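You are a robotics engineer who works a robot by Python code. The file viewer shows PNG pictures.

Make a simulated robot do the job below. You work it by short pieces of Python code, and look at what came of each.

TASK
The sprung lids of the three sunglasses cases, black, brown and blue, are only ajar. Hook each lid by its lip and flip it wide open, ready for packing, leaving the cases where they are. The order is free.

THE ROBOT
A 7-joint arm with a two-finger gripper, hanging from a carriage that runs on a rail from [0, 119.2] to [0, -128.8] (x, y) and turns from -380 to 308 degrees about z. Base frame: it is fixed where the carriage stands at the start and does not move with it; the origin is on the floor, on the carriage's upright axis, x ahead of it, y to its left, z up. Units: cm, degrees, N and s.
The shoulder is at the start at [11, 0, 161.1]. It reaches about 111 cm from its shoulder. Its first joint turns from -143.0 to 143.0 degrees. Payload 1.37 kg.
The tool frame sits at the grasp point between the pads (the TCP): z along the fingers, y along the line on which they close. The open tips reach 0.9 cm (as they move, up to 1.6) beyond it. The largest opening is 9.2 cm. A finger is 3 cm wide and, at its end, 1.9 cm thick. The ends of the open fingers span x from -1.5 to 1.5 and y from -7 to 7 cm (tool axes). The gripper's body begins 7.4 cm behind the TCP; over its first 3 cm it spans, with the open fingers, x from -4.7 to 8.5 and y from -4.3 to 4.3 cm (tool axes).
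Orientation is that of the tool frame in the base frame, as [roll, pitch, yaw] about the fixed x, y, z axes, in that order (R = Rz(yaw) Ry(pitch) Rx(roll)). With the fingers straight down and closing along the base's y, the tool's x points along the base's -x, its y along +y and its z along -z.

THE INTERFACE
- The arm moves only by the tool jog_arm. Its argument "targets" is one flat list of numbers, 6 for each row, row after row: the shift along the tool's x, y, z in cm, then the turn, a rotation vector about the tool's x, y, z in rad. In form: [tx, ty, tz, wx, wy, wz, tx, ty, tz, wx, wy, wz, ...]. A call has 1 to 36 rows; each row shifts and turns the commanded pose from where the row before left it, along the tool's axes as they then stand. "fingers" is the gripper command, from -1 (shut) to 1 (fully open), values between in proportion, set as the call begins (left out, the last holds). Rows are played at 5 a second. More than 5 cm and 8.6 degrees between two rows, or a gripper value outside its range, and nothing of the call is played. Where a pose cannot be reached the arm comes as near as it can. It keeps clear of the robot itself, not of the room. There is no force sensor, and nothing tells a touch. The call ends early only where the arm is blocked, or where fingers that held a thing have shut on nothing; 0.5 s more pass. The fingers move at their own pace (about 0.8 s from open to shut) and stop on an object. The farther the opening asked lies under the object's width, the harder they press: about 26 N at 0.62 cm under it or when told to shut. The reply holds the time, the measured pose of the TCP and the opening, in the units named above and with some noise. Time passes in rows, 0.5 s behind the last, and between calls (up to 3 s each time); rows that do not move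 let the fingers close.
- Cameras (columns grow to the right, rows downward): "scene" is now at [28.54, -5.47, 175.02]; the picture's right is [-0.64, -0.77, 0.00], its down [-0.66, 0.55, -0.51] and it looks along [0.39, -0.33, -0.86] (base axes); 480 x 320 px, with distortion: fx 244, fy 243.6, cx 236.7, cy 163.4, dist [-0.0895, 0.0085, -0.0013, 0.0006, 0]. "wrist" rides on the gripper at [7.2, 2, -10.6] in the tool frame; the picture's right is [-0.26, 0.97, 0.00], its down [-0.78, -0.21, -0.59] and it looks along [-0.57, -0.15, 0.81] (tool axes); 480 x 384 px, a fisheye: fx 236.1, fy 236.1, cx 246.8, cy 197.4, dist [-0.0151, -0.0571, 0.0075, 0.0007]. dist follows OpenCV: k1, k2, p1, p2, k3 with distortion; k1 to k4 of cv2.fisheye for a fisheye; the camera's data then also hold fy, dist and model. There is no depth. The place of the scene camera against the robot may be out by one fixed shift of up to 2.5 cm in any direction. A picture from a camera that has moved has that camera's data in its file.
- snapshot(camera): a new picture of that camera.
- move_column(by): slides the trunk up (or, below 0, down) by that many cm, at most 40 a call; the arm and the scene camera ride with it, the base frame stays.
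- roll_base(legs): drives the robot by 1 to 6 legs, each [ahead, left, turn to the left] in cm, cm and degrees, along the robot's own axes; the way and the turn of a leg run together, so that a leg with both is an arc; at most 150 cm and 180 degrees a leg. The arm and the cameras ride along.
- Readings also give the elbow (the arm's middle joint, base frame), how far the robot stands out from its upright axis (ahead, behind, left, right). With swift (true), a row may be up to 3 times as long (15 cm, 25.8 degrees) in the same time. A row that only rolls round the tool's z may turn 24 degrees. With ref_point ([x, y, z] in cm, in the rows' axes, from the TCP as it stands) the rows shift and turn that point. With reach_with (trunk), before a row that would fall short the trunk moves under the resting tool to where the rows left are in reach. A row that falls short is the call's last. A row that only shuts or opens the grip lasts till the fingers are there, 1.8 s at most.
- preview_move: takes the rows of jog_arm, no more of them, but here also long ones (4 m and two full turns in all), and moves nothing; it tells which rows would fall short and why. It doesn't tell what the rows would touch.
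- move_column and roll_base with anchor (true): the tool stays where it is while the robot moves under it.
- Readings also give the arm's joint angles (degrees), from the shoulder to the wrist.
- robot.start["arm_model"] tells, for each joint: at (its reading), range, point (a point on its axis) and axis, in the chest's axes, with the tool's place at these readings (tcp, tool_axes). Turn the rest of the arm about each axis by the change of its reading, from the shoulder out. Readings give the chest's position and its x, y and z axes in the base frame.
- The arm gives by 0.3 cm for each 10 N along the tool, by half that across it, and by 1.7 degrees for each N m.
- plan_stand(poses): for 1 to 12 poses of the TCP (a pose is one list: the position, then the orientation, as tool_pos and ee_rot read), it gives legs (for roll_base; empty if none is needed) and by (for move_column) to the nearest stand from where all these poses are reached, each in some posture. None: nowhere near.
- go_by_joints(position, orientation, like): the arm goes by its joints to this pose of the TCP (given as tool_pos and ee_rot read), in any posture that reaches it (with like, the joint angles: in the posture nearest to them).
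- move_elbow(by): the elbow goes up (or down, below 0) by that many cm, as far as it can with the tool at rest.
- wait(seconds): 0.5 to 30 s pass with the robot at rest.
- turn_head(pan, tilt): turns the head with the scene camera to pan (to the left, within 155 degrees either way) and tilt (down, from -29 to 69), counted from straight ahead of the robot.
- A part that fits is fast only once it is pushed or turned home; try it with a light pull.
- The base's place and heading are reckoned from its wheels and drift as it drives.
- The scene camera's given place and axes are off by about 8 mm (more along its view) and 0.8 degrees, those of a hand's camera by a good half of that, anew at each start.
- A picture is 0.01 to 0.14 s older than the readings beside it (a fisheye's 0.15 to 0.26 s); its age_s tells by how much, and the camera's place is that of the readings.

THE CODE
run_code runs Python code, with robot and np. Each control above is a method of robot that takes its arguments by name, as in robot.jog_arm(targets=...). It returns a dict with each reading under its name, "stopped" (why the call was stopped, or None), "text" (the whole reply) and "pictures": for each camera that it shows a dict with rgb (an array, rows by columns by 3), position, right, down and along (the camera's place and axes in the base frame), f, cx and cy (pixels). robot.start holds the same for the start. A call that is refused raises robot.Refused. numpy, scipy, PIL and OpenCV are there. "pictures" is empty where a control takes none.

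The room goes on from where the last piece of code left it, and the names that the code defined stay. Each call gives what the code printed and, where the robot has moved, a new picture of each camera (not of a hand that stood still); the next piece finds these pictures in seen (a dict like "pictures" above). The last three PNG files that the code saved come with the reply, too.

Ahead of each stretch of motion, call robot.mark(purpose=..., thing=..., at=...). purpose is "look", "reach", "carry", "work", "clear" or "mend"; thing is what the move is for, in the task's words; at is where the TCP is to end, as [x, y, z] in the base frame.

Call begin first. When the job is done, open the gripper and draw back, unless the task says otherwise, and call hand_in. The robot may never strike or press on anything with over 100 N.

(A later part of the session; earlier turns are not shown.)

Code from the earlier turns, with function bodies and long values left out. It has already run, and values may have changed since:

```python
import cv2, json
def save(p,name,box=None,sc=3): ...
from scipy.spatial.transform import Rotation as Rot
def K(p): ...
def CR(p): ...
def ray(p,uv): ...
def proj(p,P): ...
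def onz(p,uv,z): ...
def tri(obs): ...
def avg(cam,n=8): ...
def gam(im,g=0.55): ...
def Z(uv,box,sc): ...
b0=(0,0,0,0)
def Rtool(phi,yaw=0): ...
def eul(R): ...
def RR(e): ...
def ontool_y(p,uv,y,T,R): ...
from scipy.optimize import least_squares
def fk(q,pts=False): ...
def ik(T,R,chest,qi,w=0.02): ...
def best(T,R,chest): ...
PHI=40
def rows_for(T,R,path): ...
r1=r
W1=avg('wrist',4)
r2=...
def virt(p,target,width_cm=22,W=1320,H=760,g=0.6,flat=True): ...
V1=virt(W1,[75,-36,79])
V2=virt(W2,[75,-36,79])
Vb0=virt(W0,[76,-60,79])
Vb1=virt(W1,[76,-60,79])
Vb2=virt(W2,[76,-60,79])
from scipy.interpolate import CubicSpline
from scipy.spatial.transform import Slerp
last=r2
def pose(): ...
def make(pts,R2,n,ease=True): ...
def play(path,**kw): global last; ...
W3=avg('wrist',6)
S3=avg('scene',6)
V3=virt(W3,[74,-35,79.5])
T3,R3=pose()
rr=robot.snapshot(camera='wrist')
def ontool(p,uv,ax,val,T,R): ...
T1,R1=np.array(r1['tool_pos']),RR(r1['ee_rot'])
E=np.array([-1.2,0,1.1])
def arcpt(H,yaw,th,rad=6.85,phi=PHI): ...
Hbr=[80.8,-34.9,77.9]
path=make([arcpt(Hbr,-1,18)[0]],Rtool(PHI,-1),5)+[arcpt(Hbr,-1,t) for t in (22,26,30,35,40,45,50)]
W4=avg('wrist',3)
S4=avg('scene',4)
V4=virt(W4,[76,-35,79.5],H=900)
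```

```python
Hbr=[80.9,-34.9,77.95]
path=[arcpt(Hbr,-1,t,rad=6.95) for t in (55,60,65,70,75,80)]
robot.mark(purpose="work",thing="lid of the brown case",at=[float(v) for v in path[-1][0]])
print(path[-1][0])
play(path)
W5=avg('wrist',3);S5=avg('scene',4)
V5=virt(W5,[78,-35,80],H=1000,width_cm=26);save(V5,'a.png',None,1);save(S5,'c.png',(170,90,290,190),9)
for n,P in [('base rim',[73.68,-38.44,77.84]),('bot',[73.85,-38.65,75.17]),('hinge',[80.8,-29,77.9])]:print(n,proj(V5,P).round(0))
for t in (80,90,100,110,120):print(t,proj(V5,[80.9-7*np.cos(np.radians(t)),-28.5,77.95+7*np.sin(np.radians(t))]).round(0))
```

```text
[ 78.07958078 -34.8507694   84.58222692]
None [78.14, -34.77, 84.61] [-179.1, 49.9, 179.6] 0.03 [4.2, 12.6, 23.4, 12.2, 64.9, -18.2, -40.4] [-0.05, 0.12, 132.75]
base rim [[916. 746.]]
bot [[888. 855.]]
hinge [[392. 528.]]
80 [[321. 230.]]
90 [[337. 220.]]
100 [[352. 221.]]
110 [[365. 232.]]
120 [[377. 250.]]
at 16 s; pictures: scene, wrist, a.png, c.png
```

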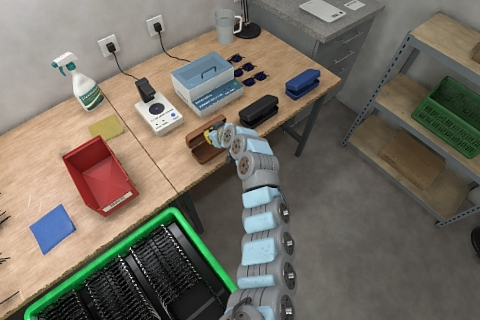

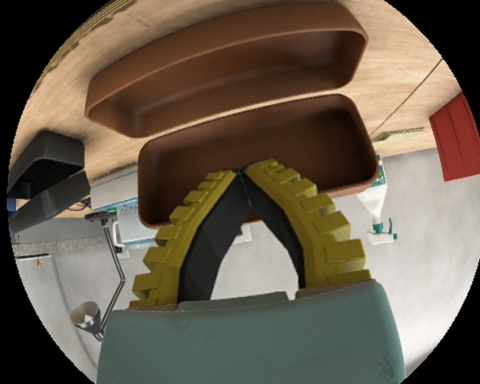

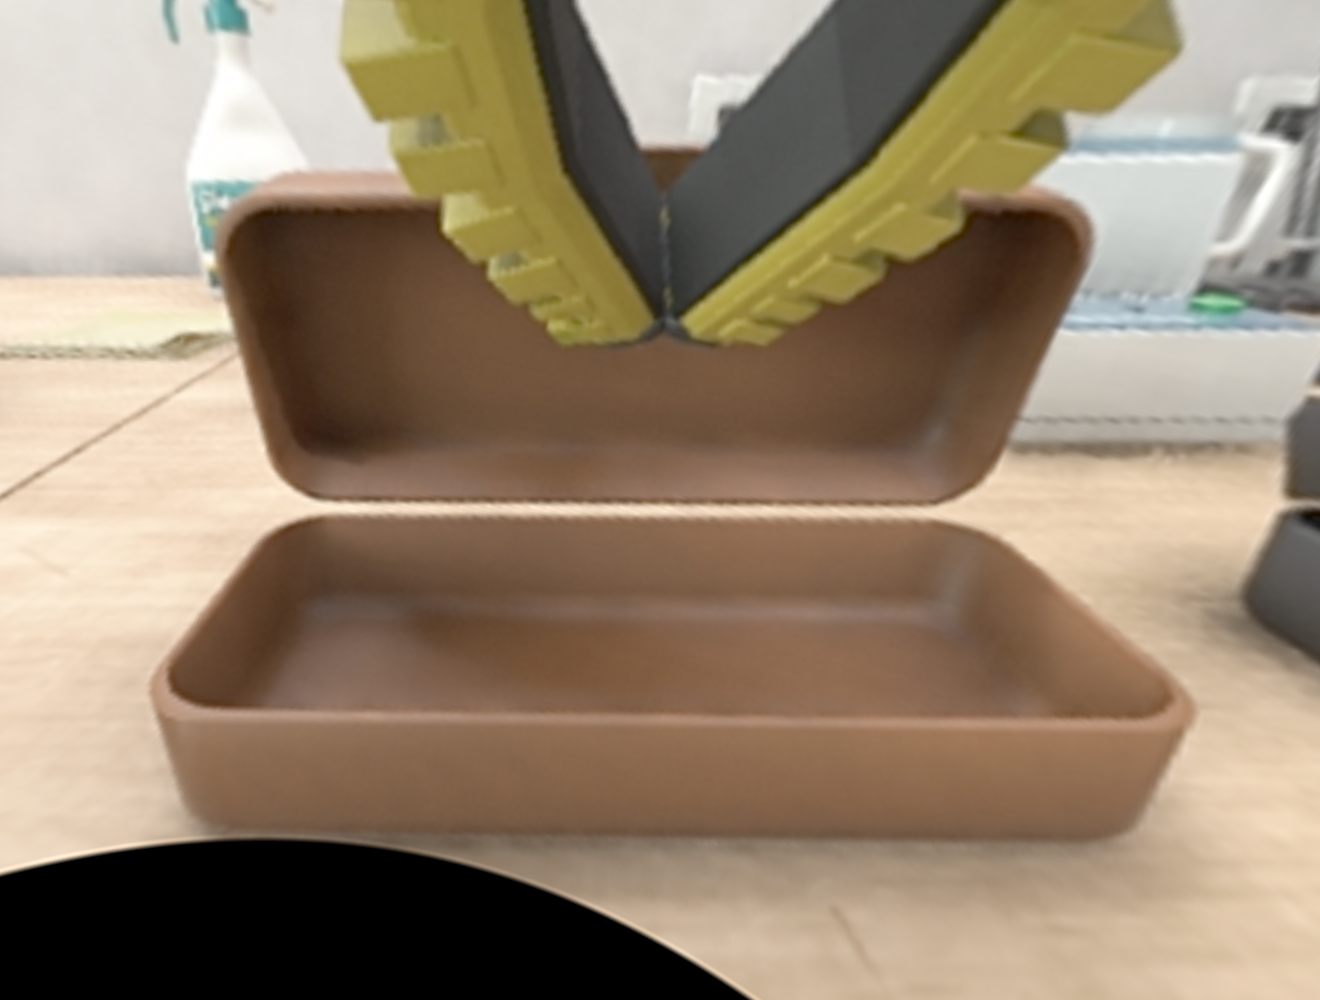

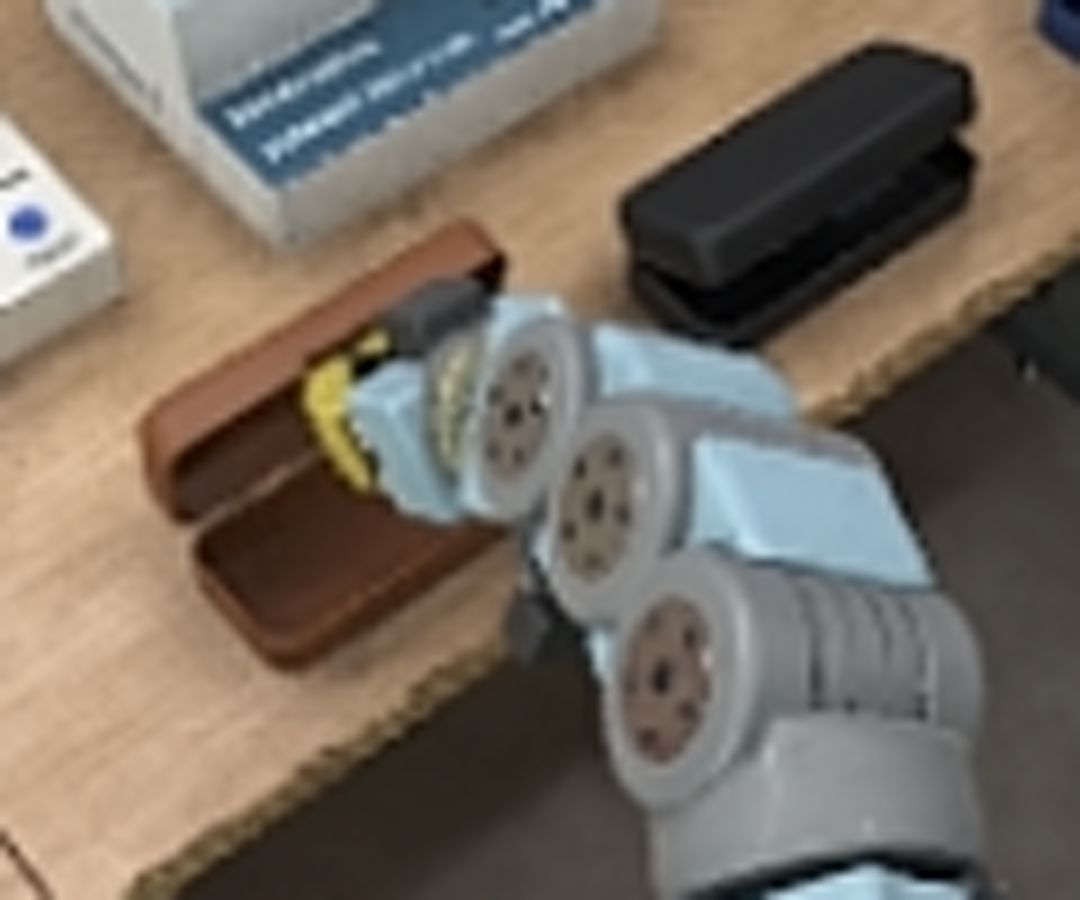

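```python
Hbr=[81.0,-34.9,78.05]
path=[arcpt(Hbr,-1,t,rad=7.05) for t in (85,90,95)]
robot.mark(purpose="work",thing="lid of the brown case",at=[float(v) for v in path[-1][0]])
print(path[-1][0])
play(path)
W6=avg('wrist',3);S6=avg('scene',4)
V6=virt(W6,[80,-35,80],H=1000,width_cm=26);save(V6,'a.png',None,1);save(S6,'c.png',(170,90,290,190),9)
for n,P in [('base rim',[73.68,-38.44,77.84]),('bot',[73.85,-38.65,75.17]),('hinge',[80.8,-29,77.9])]:print(n,proj(V6,P).round(0))
for t in (80,90,100,110,120):print(t,proj(V6,[[81-6*np.cos(np.radians(t)),y,78.05+6*np.sin(np.radians(t))] for y in(-26.3,-43.4)]).round(0).tolist())
```

```text
[ 80.0006062  -34.88255552  84.86098566]
None [80.14, -34.81, 84.9] [179.8, 49.9, 178.8] 0.03 [4.1, 14.4, 22.1, 10.5, 62.9, -18.1, -43.8] [-0.04, 0.12, 132.75]
base rim [[978. 863.]]
bot [[938. 971.]]
hinge [[376. 569.]]
80 [[169.0, 295.0], [1167.0, 295.0]]
90 [[195.0, 279.0], [1125.0, 279.0]]
100 [[219.0, 275.0], [1085.0, 275.0]]
110 [[242.0, 280.0], [1048.0, 280.0]]
120 [[261.0, 293.0], [1016.0, 293.0]]
at 17 s; pictures: scene, wrist, a.png, c.png
```

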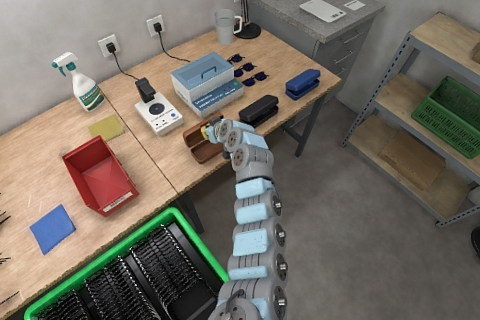

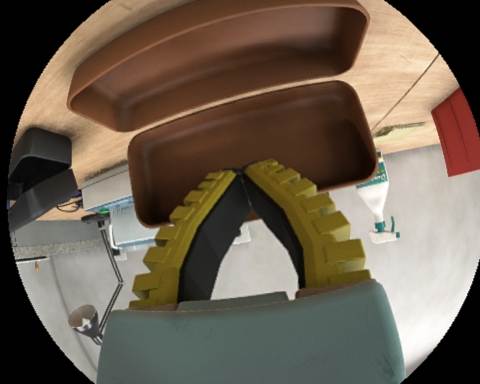

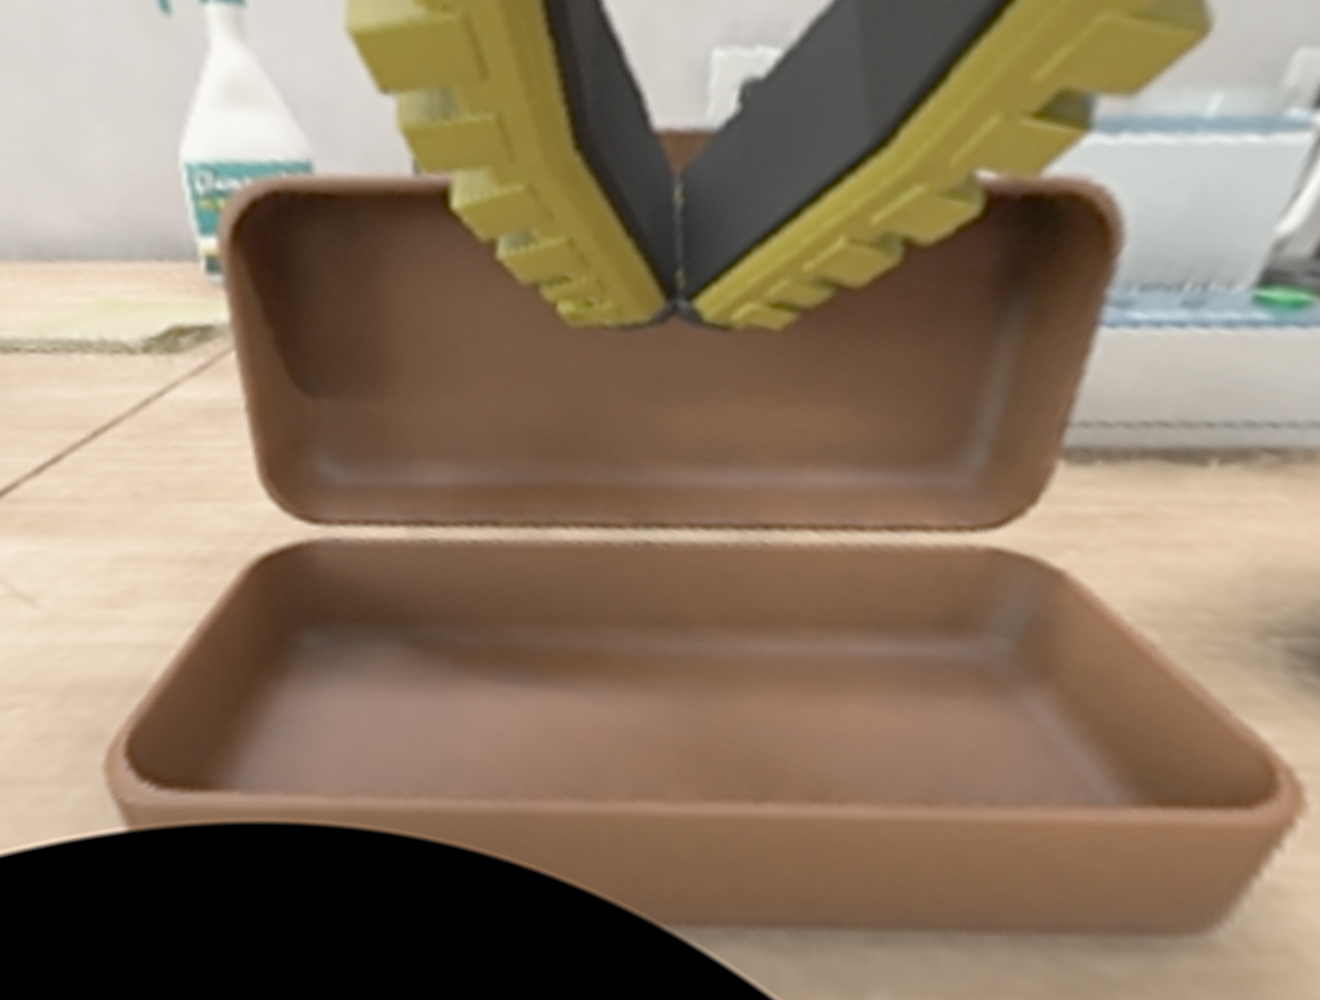

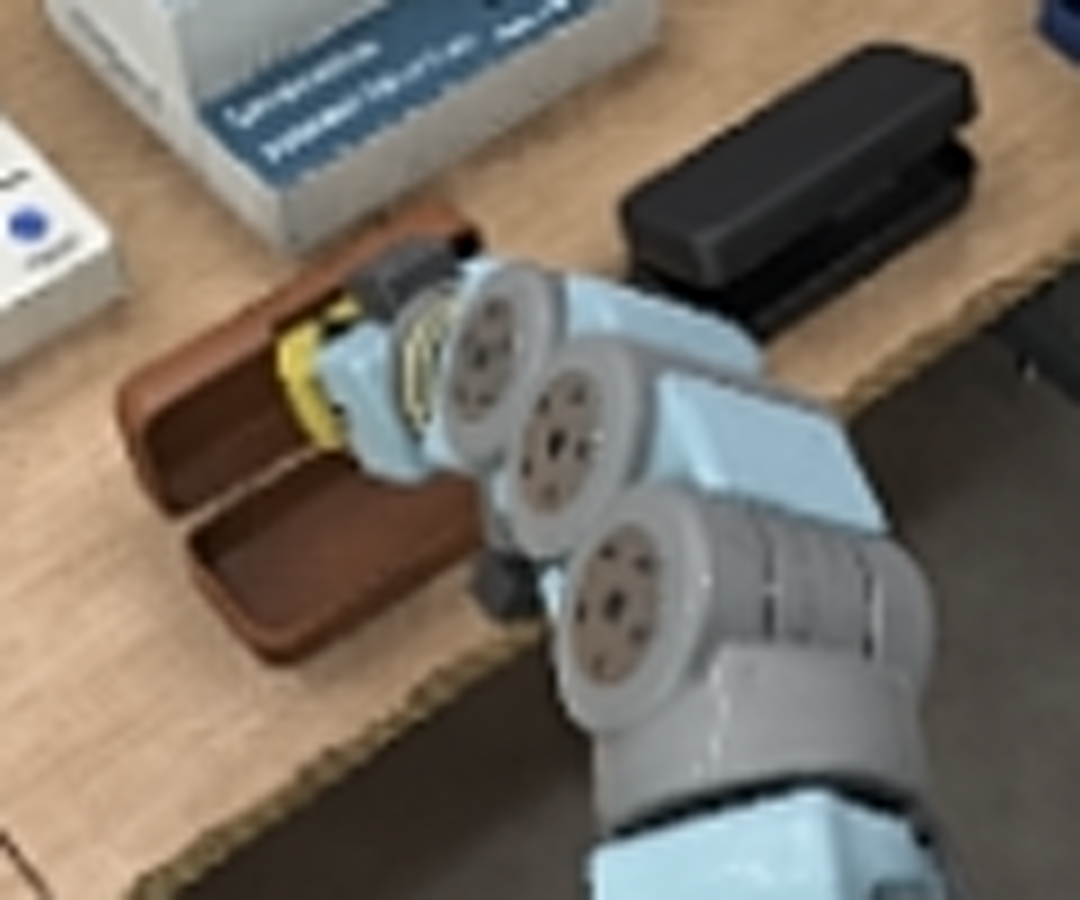

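```python
from scipy.ndimage import map_coordinates,gaussian_filter
def edge_line(V,a,b,w=9,n=25):
    g=gaussian_filter(V['rgb'].astype(float).mean(2),1.5);a=np.array(a,float);b=np.array(b,float)
    d=(b-a)/np.linalg.norm(b-a);nn=np.array([-d[1],d[0]]);o=np.arange(-w,w+.1,.25);out=[]
    for t in np.linspace(0,1,n):
        P=a+(b-a)*t+o[:,None]*nn;v=map_coordinates(g,[P[:,1],P[:,0]],order=1)
        out.append(P[np.argmax(np.abs(gaussian_filter(np.gradient(v),4)))])
    return np.array(out)
def plane(V,a,b,w=9):
    P=edge_line(V,a,b,w);D=np.array([ray(V,p) for p in P]);n=np.linalg.svd(D)[2][2]
    k=np.abs(D@n)<=np.percentile(np.abs(D@n),80);n=np.linalg.svd(D[k])[2][2];return n,P
segs={'4':(V4,[((140,545),(222,462)),((1045,462),(1195,560)),((158,250),(228,388)),((1170,235),(1045,392))]),
'5':(V5,[((165,660),(258,545)),((1022,552),(1172,680)),((222,275),(266,455)),((1085,265),(1003,455))]),
'6':(V6,[((122,730),(245,578)),((1090,590),(1275,755)),((224,260),(256,460)),((1117,255),(1060,460))])}
vis=[]
for k,(V,ss) in segs.items():
    N=[];im=V['rgb'].copy()
    for a,b in ss:
        n,P=plane(V,a,b);N.append(n)
        for p in P: cv2.circle(im,tuple(int(x) for x in p),2,(255,0,0),-1)
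    db=np.cross(N[0],N[1]);db/=np.linalg.norm(db)*-np.sign(db[0]);dl=np.cross(N[2],N[3]);dl/=np.linalg.norm(dl)*np.sign(dl[2])
    print(k,'base dir',db.round(3),'tilt',np.degrees(np.arcsin(db[2])).round(1),'lid',np.degrees(np.arctan2(dl[2],-dl[0])).round(1),'between',np.degrees(np.arccos(db@dl)).round(1))
    vis.append(cv2.resize(im,None,fx=.5,fy=.5))
save(np.vstack(vis),'a.png',None,1)
def shift(A,B,box):
    a=A['flt'].mean(2);b=B['flt'].mean(2);ys,xs=np.mgrid[box[1]:box[3],box[0]:box[2]]
    f=lambda p:(map_coordinates(b,[ys+p[1],xs+p[0]],order=3)*p[2]-a[ys,xs]).ravel()
    return least_squares(f,[0.01,0.01,1],diff_step=None,loss='soft_l1',f_scale=5).x.round(2)
for S in (S4,S5,S6):print(shift(S3,S,(194,160,206,168)),shift(S3,S,(150,120,170,138)))
print(proj(S3,[[74,-26,75],[75,-26,75],[74,-26,76]]))
W6b=avg('wrist',3);print(W6['position'],W6b['position'],shift(W6,W6b,(300,60,390,200)))
save(np.hstack([gam(S['flt'][105:172,178:240]) for S in (S3,S4,S5,S6)]),'b.png',None,6)
```

```text
4 base dir [-1.     0.017  0.008] tilt 0.5 lid 52.3 between 51.8
5 base dir [-1.     0.017  0.012] tilt 0.7 lid 79.2 between 78.5
6 base dir [-1.     0.029  0.001] tilt 0.1 lid 93.2 between 93.1
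[-0.26 -0.42  1.01] [0.02 0.04 1.  ]
[-0.38 -0.53  1.01] [ 0.   -0.04  1.  ]
[-1.32 -1.06  1.01] [0.05 0.08 1.  ]
[[201.63178316 161.67711534]
 [200.11763373 159.97177835]
 [201.30688453 160.32522408]]
[ 67.47 -32.79  86.3 ] [ 67.47 -32.79  86.3 ] [-0.   -0.    0.98]
at 17 s; pictures: a.png, b.png
```

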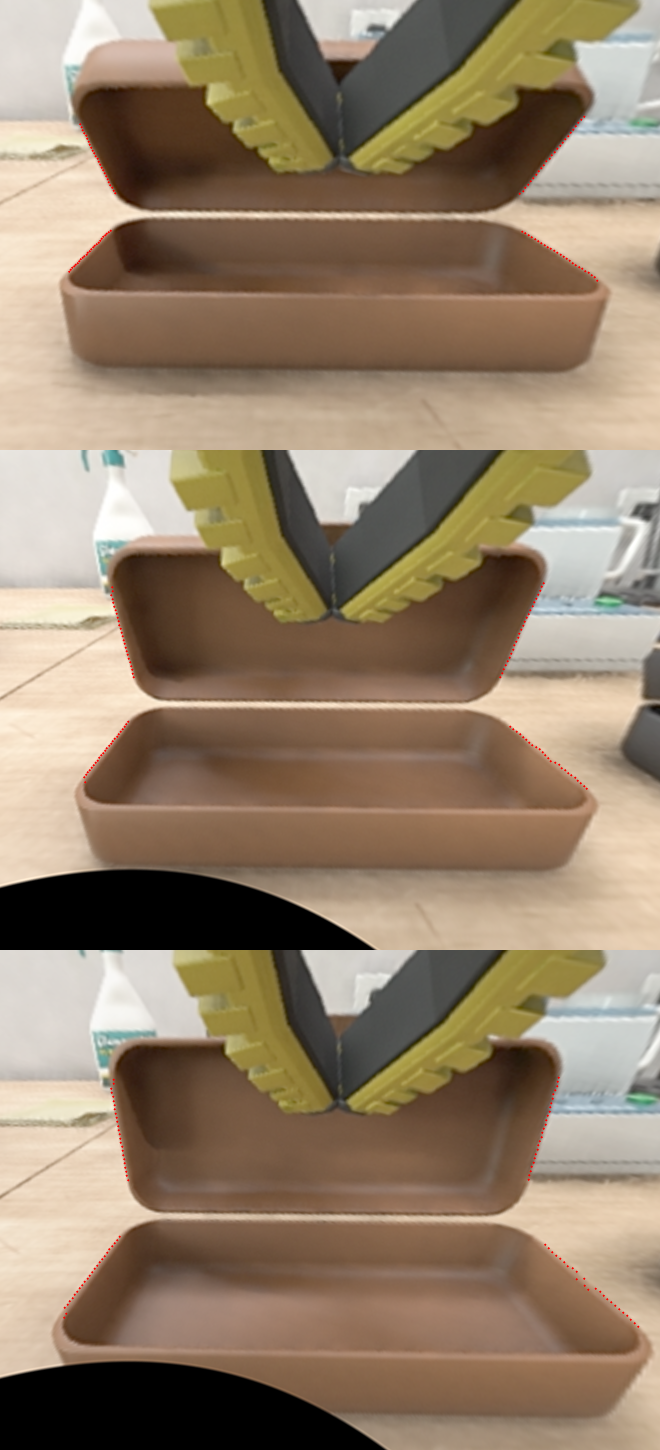

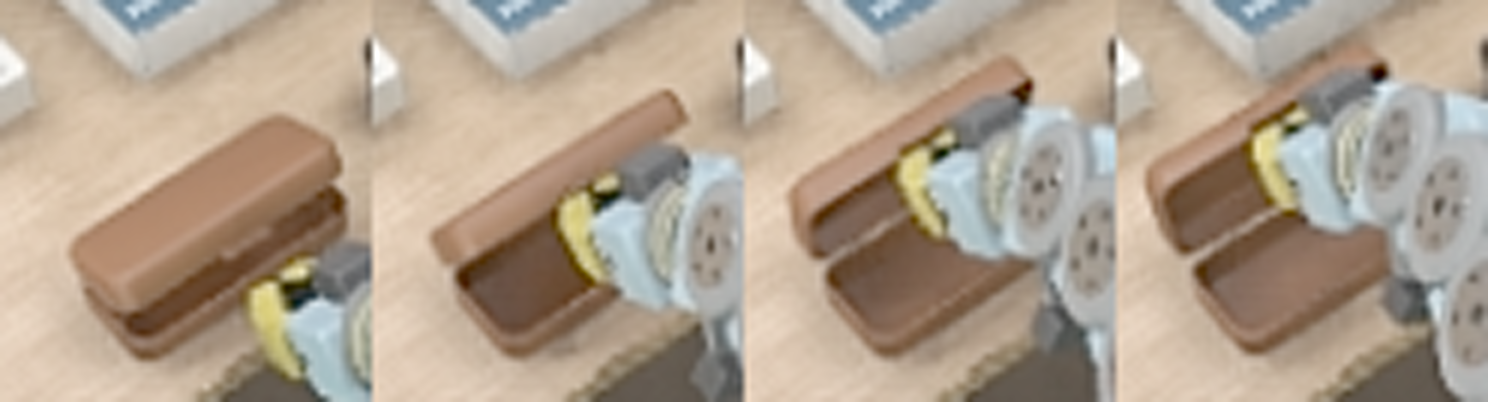

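```python
L=17.1
camt=np.array([7.04,1.9,-10.55])
RC=R3.T@CR(W3)
def toolpose(W):
    R=CR(W)@RC.T;return W['position']-R@(R3.T@(W3['position']-T3)),R
tops={'4':((210,178),(370,178),(330,421),(950,424),(310,437),(950,440),(230,592),(1120,603)),'5':((280,207),(430,208),(340,499),(920,503),(330,516),(920,520),(230,722),(1120,732)),'6':((290,191),(440,192),(330,524),(970,529),(330,541),(970,547),(230,810),(1180,824))}
for k,W in (('4',W4),('5',W5),('6',W6)):
    V,ss=segs[k];N=[plane(V,a,b)[0] for a,b in ss];C=V['position']
    db=np.cross(N[0],N[1]);db/=np.linalg.norm(db)*-np.sign(db[0]);dl=np.cross(N[2],N[3]);dl/=np.linalg.norm(dl)*np.sign(dl[2])
    yv=np.array([np.sin(np.radians(1.2)),1,0]);yv/=np.linalg.norm(yv)
    def mid(n0,n1,d): return C+np.linalg.solve(np.array([n0,n1,d]),[-n0@yv*L/2,n1@yv*L/2,0])
    Pl=mid(N[2],N[3],dl);Pb=mid(N[0],N[1],db)
    def cut(P,d,a,b):
        n=plane(V,a,b,5)[0];return P+d*((C-P)@n)/(d@n)
    t=tops[k];inner=cut(Pl,dl,t[0],t[1]);lb=cut(Pl,dl,t[2],t[3]);bb=cut(Pb,db,t[4],t[5]);bf=cut(Pb,db,t[6],t[7])
    T,R=toolpose(W);e=T+R@E;nl=np.cross(yv,dl)
    print(k,'lid front edge',inner.round(2),'lid back',lb.round(2),'base back',bb.round(2),'front',bf.round(2),'E',e.round(2),'E into lid plane',((e-inner)@nl).round(2),'E radial from edge',((e-inner)@dl).round(2))
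save(np.vstack([virt(W,toolpose(W)[0]+toolpose(W)[1]@E,width_cm=12,H=360)['rgb'] for W in (W4,W5,W6)]),'a.png',None,1)
```

```text
4 lid front edge [ 76.62 -34.9   83.92] lid back [ 80.96 -34.99  78.31] base back [ 80.86 -35.    78.05] front [ 73.58 -34.88  78.11] E [ 76.58 -34.89  83.29] E into lid plane -0.42 E radial from edge -0.47
5 lid front edge [ 79.78 -34.72  85.27] lid back [ 81.09 -34.75  78.42] base back [ 80.95 -34.78  78.16] front [ 73.71 -34.66  78.25] E [ 79.67 -34.7   84.82] E into lid plane -0.2 E radial from edge -0.41
6 lid front edge [ 81.78 -34.99  85.66] lid back [ 81.39 -35.    78.59] base back [ 81.22 -35.03  78.36] front [ 74.01 -34.82  78.37] E [ 81.62 -34.91  85.16] E into lid plane -0.13 E radial from edge -0.5
at 17 s; pictures: a.png
```

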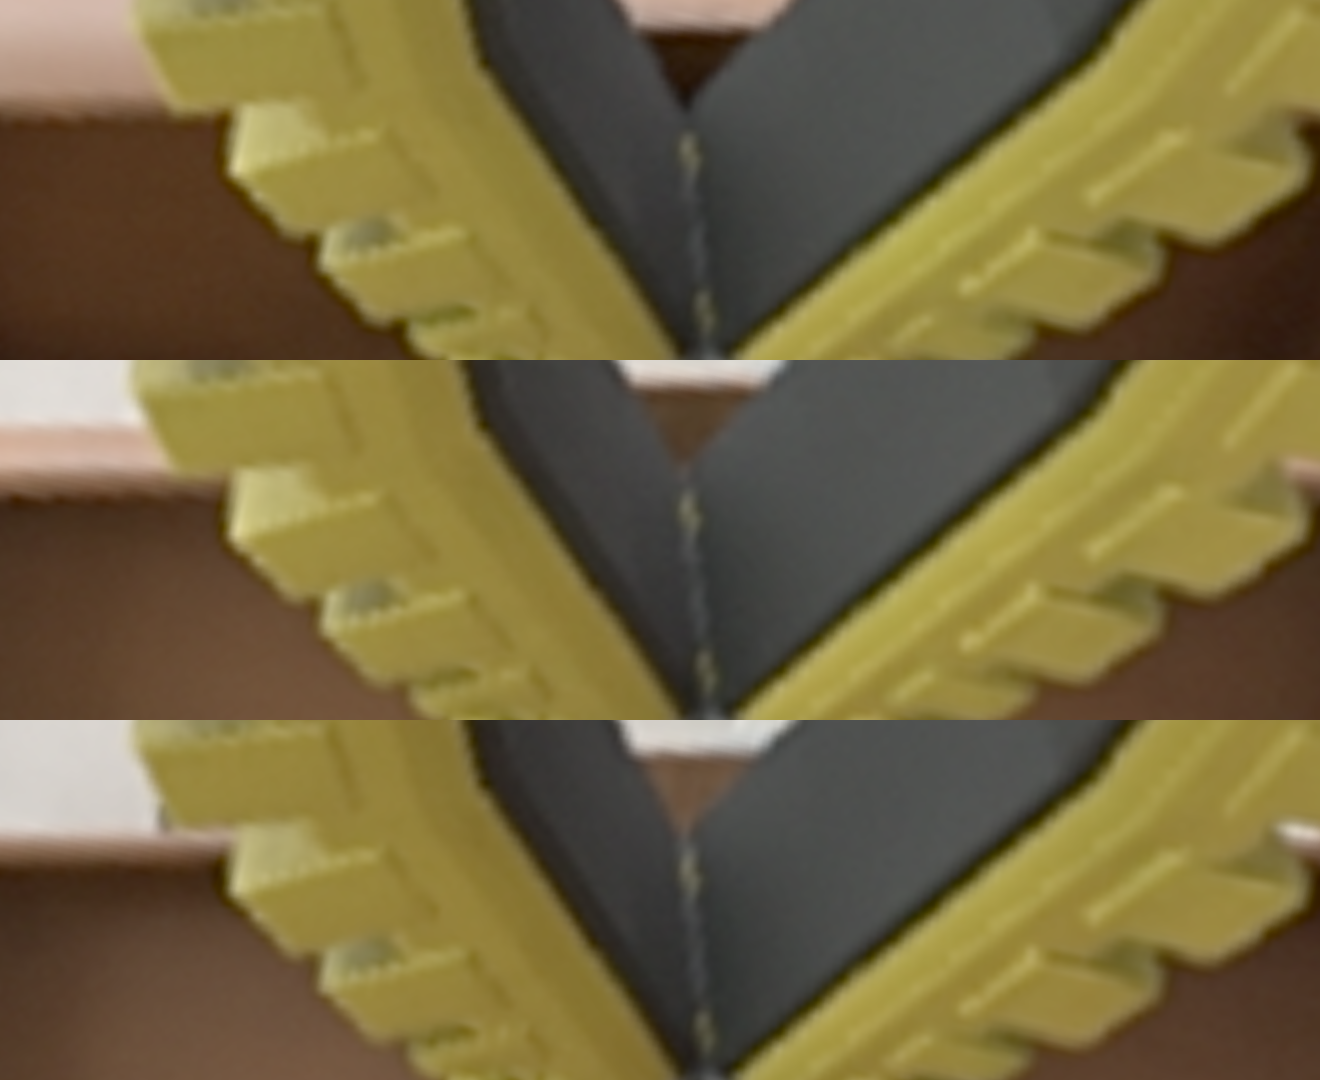

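```python
robot.mark(purpose="work",thing="lid of the brown case",at=[81.2,-34.9,84.35])
play([(np.array(p),Rtool(PHI,-1)) for p in ([80.5,-34.87,84.68],[80.87,-34.88,84.5],[81.2,-34.9,84.35])])
W7=avg('wrist',3);S7=avg('scene',4)
V7=virt(W7,[81,-35,80],H=1000,width_cm=26);save(V7,'a.png',None,1);save(S7,'c.png',(170,90,290,190),9)
print(shift(S3,S7,(194,160,206,168)))
```

```text
None [81.07, -34.95, 84.28] [179.6, 49.9, 178.7] 0.03 [4.8, 15.4, 20.8, 9.3, 61.5, -17.6, -47.1] [-0.04, 0.12, 132.75]
[-1.34 -1.08  1.01]
at 18 s; pictures: scene, wrist, a.png, c.png
```

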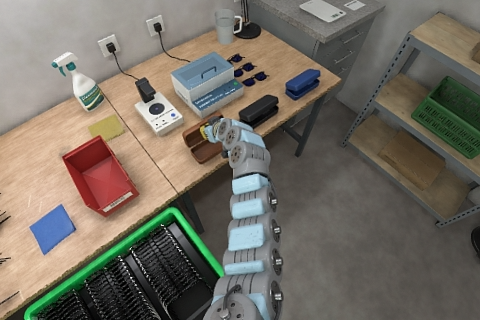

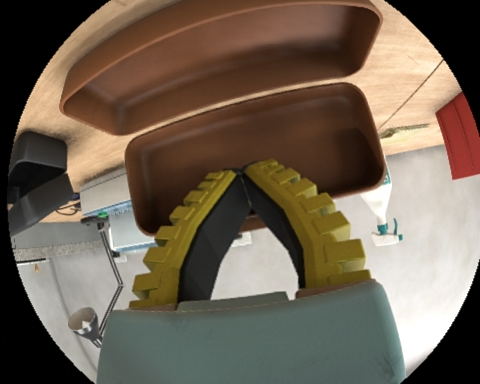

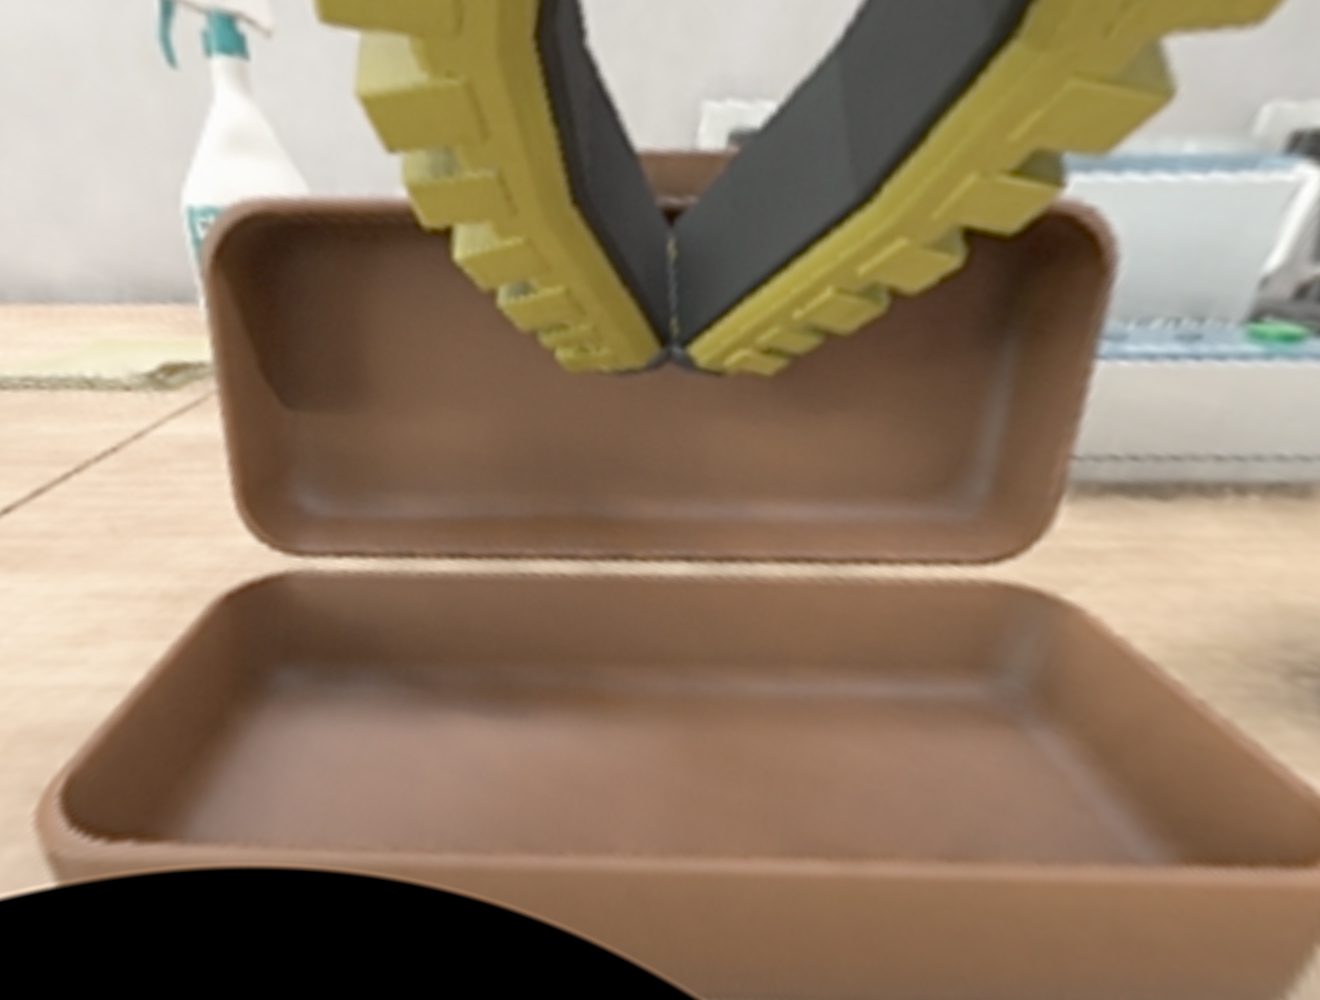

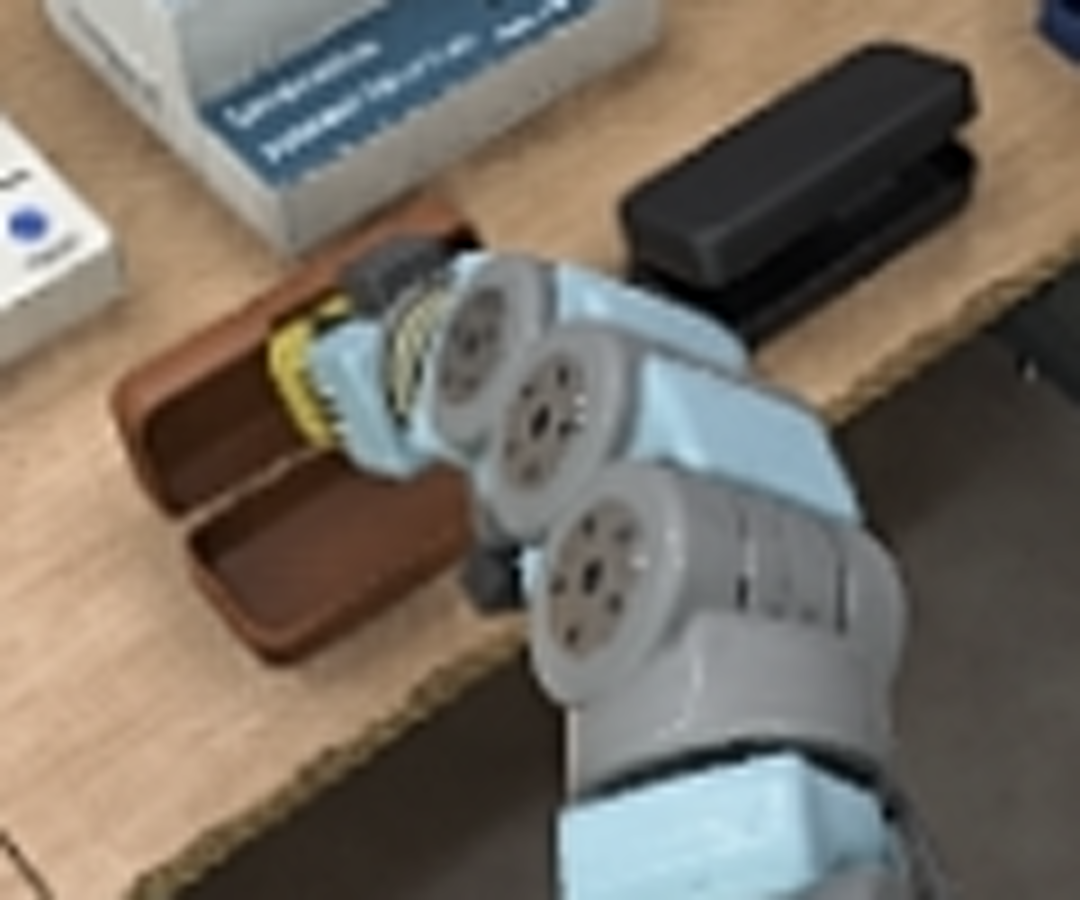

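```python
def arc2(H,yaw,th,phi,rad=7.15,C=(-1.55,0,-0.13)):
    a=np.radians(th);R=Rtool(phi,yaw)
    P=np.array(H)+Rot.from_euler('z',yaw,degrees=True).apply([-rad*np.cos(a),0,rad*np.sin(a)])
    return (P-R@np.array(C),R)
H2=[81.3,-34.95,78.4]
print(arc2(H2,-1,95.3,40)[0])
path=[arc2(H2,-1,t,p) for t,p in ((97,42.5),(99.5,46),(102,49.5),(104,52))]
print(path[-1][0])
robot.mark(purpose="work",thing="lid of the brown case",at=[float(v) for v in path[-1][0]])
play(path)
W8=avg('wrist',3);S8=avg('scene',4)
V8=virt(W8,[82,-35,80],H=1000,width_cm=28);save(V8,'a.png',None,1);save(S8,'c.png',(170,90,290,190),9)
print(shift(S3,S8,(194,160,206,168)))
```

```text
[ 81.06375067 -34.94587625  84.24850032]
[ 81.88827127 -34.96026831  84.28089776]
None [81.81, -35.03, 84.19] [180.0, 38.5, 179.0] 0.03 [-0.8, 21.0, 22.1, 3.7, 47.2, -19.2, -50.5] [0.01, -0.11, 132.34]
[-1.51 -2.03  1.07]
at 19 s; pictures: scene, wrist, a.png, c.png
```

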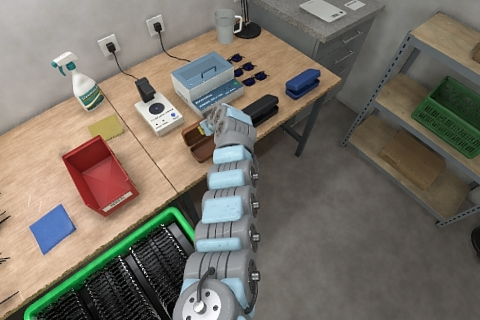

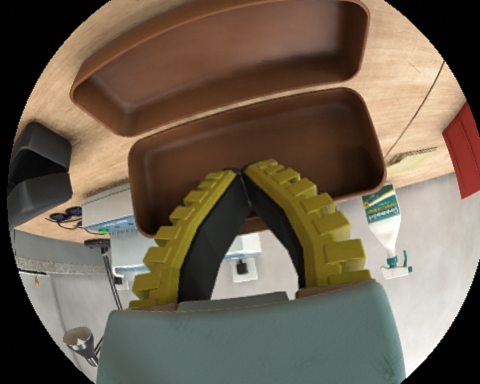

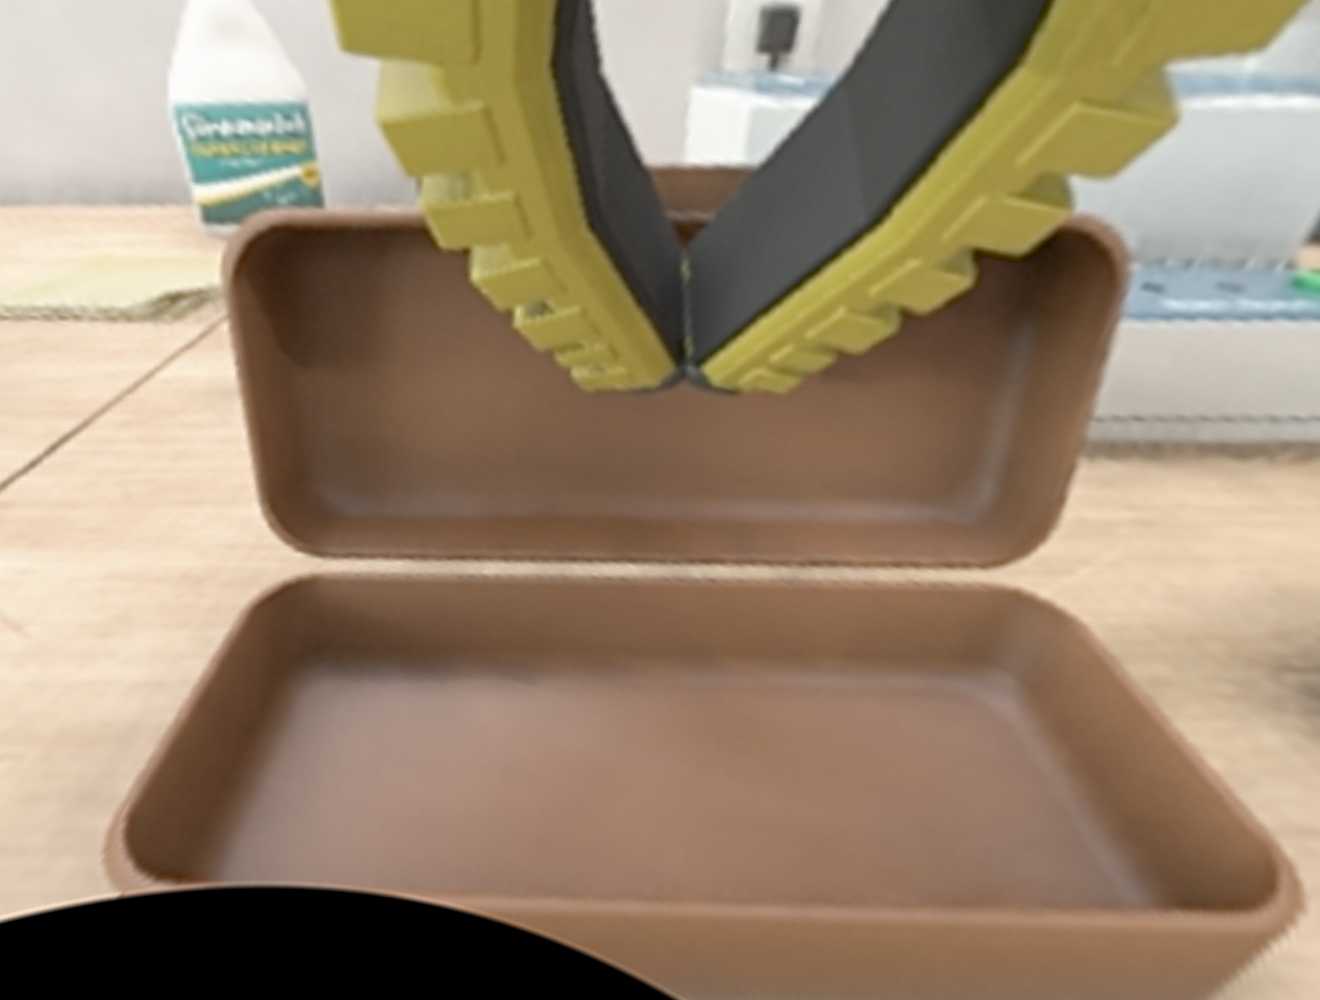

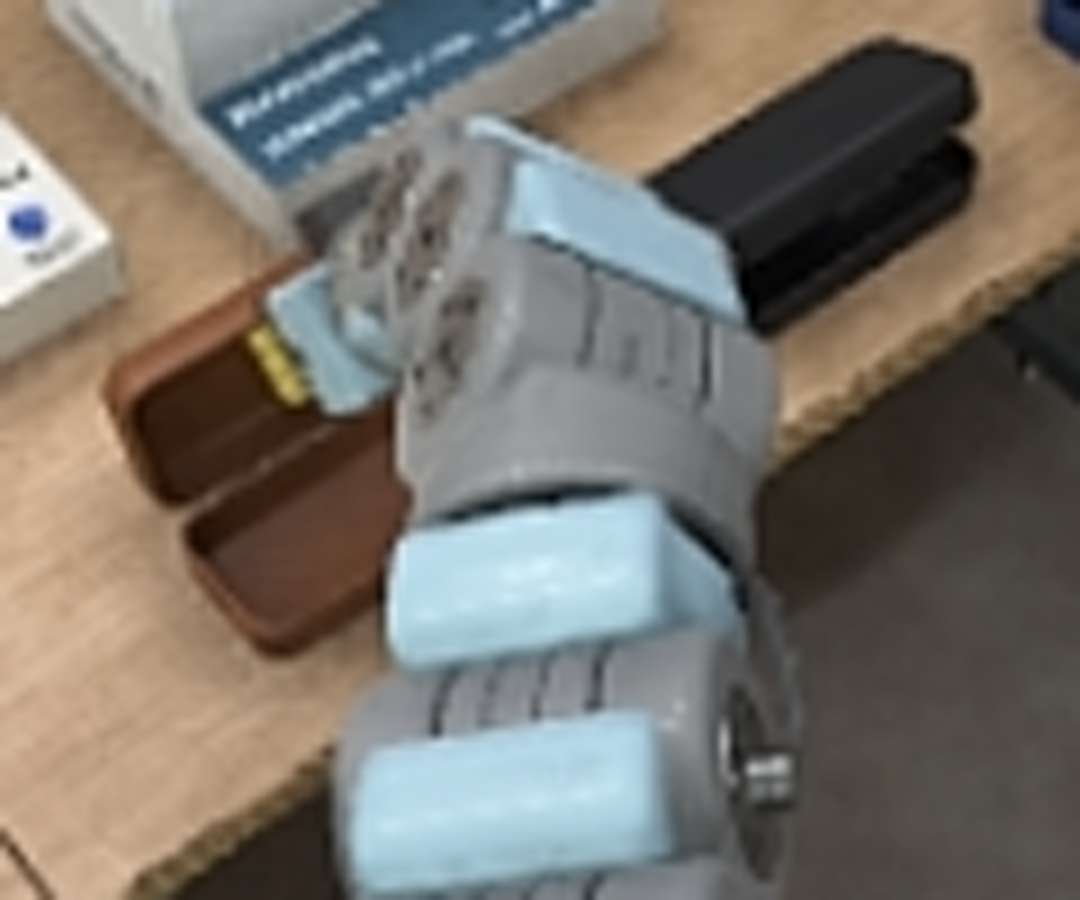

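```python
def state(V,ss,t,W,name=None,yaw=1.2):
    N=[];im=V['rgb'].copy();C=V['position']
    for a,b in ss:
        n,P=plane(V,a,b);N.append(n)
        for p in P: cv2.circle(im,tuple(int(x) for x in p),2,(255,0,0),-1)
    db=np.cross(N[0],N[1]);db/=np.linalg.norm(db)*-np.sign(db[0]);dl=np.cross(N[2],N[3]);dl/=np.linalg.norm(dl)*np.sign(dl[2])
    print('base dir',db.round(3),'tilt',np.degrees(np.arcsin(db[2])).round(1),'lid',np.degrees(np.arctan2(dl[2],-dl[0])).round(1),'between',np.degrees(np.arccos(db@dl)).round(1))
    yv=np.array([np.sin(np.radians(yaw)),1,0]);yv/=np.linalg.norm(yv)
    def mid(n0,n1,d): return C+np.linalg.solve(np.array([n0,n1,d]),[-n0@yv*L/2,n1@yv*L/2,0])
    Pl=mid(N[2],N[3],dl);Pb=mid(N[0],N[1],db)
    def cut(P,d,a,b):
        n=plane(V,a,b,5)[0];return P+d*((C-P)@n)/(d@n)
    if t:
        inner=cut(Pl,dl,t[0],t[1]);lb=cut(Pl,dl,t[2],t[3]);bb=cut(Pb,db,t[4],t[5]);bf=cut(Pb,db,t[6],t[7])
        T,R=toolpose(W)
        print('  lid front edge',inner.round(2),'lid back',lb.round(2),'base back',bb.round(2),'front',bf.round(2),'edge in tool',(R.T@(inner-T)).round(2))
    if name: save(im,name,None,1)
for k,W in (('4',W4),('5',W5),('6',W6)): state(segs[k][0],segs[k][1],tops[k],W)
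state(V7,[((58,775),(210,612)),((1105,622),(1305,790)),((205,290),(234,490)),((1114,285),(1066,495))],((280,214),(400,214),(310,555),(970,562),(310,572),(970,580),(200,861),(1200,882)),W7,'a.png')
state(V8,[((120,812),(240,618)),((1095,630),(1275,835)),((226,300),(257,490)),((1122,300),(1070,500))],((295,224),(415,225),(335,555),(970,566),(335,575),(970,586),(560,912),(1180,925)),W8,'b.png')
print(shift(S7,S8,(194,160,204,166)),shift(S7,S8,(150,120,170,138)))
```

```text
base dir [-1.     0.017  0.008] tilt 0.5 lid 52.3 between 51.8
  lid front edge [ 76.62 -34.9   83.92] lid back [ 80.96 -34.99  78.31] base back [ 80.86 -35.    78.05] front [ 73.58 -34.88  78.11] edge in tool [-1.71 -0.    0.73]
base dir [-1.     0.017  0.012] tilt 0.7 lid 79.2 between 78.5
  lid front edge [ 79.78 -34.72  85.27] lid back [ 81.09 -34.75  78.42] base back [ 80.95 -34.78  78.16] front [ 73.71 -34.66  78.25] edge in tool [-1.61 -0.02  0.9 ]
base dir [-1.     0.029  0.001] tilt 0.1 lid 93.2 between 93.1
  lid front edge [ 81.78 -34.99  85.66] lid back [ 81.39 -35.    78.59] base back [ 81.22 -35.03  78.36] front [ 74.01 -34.82  78.37] edge in tool [-1.68 -0.08  0.91]
base dir [-0.999  0.033  0.013] tilt 0.7 lid 95.6 between 94.9
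  lid front edge [ 82.22 -34.75  85.29] lid back [ 81.53 -34.75  78.34] base back [ 81.39 -34.73  78.11] front [ 74.17 -34.5   78.2 ] edge in tool [-1.75  0.12  0.26]
base dir [-1.     0.015  0.005] tilt 0.3 lid 101.8 between 101.5
  lid front edge [ 83.15 -34.95  85.37] lid back [ 81.71 -34.95  78.5 ] base back [ 81.46 -34.87  78.36] front [ 74.38 -34.76  78.4 ] edge in tool [-1.8   0.08  0.06]
[-0.24 -0.96  1.08] [-0.08 -0.24  1.  ]
at 19 s; pictures: a.png, b.png
```

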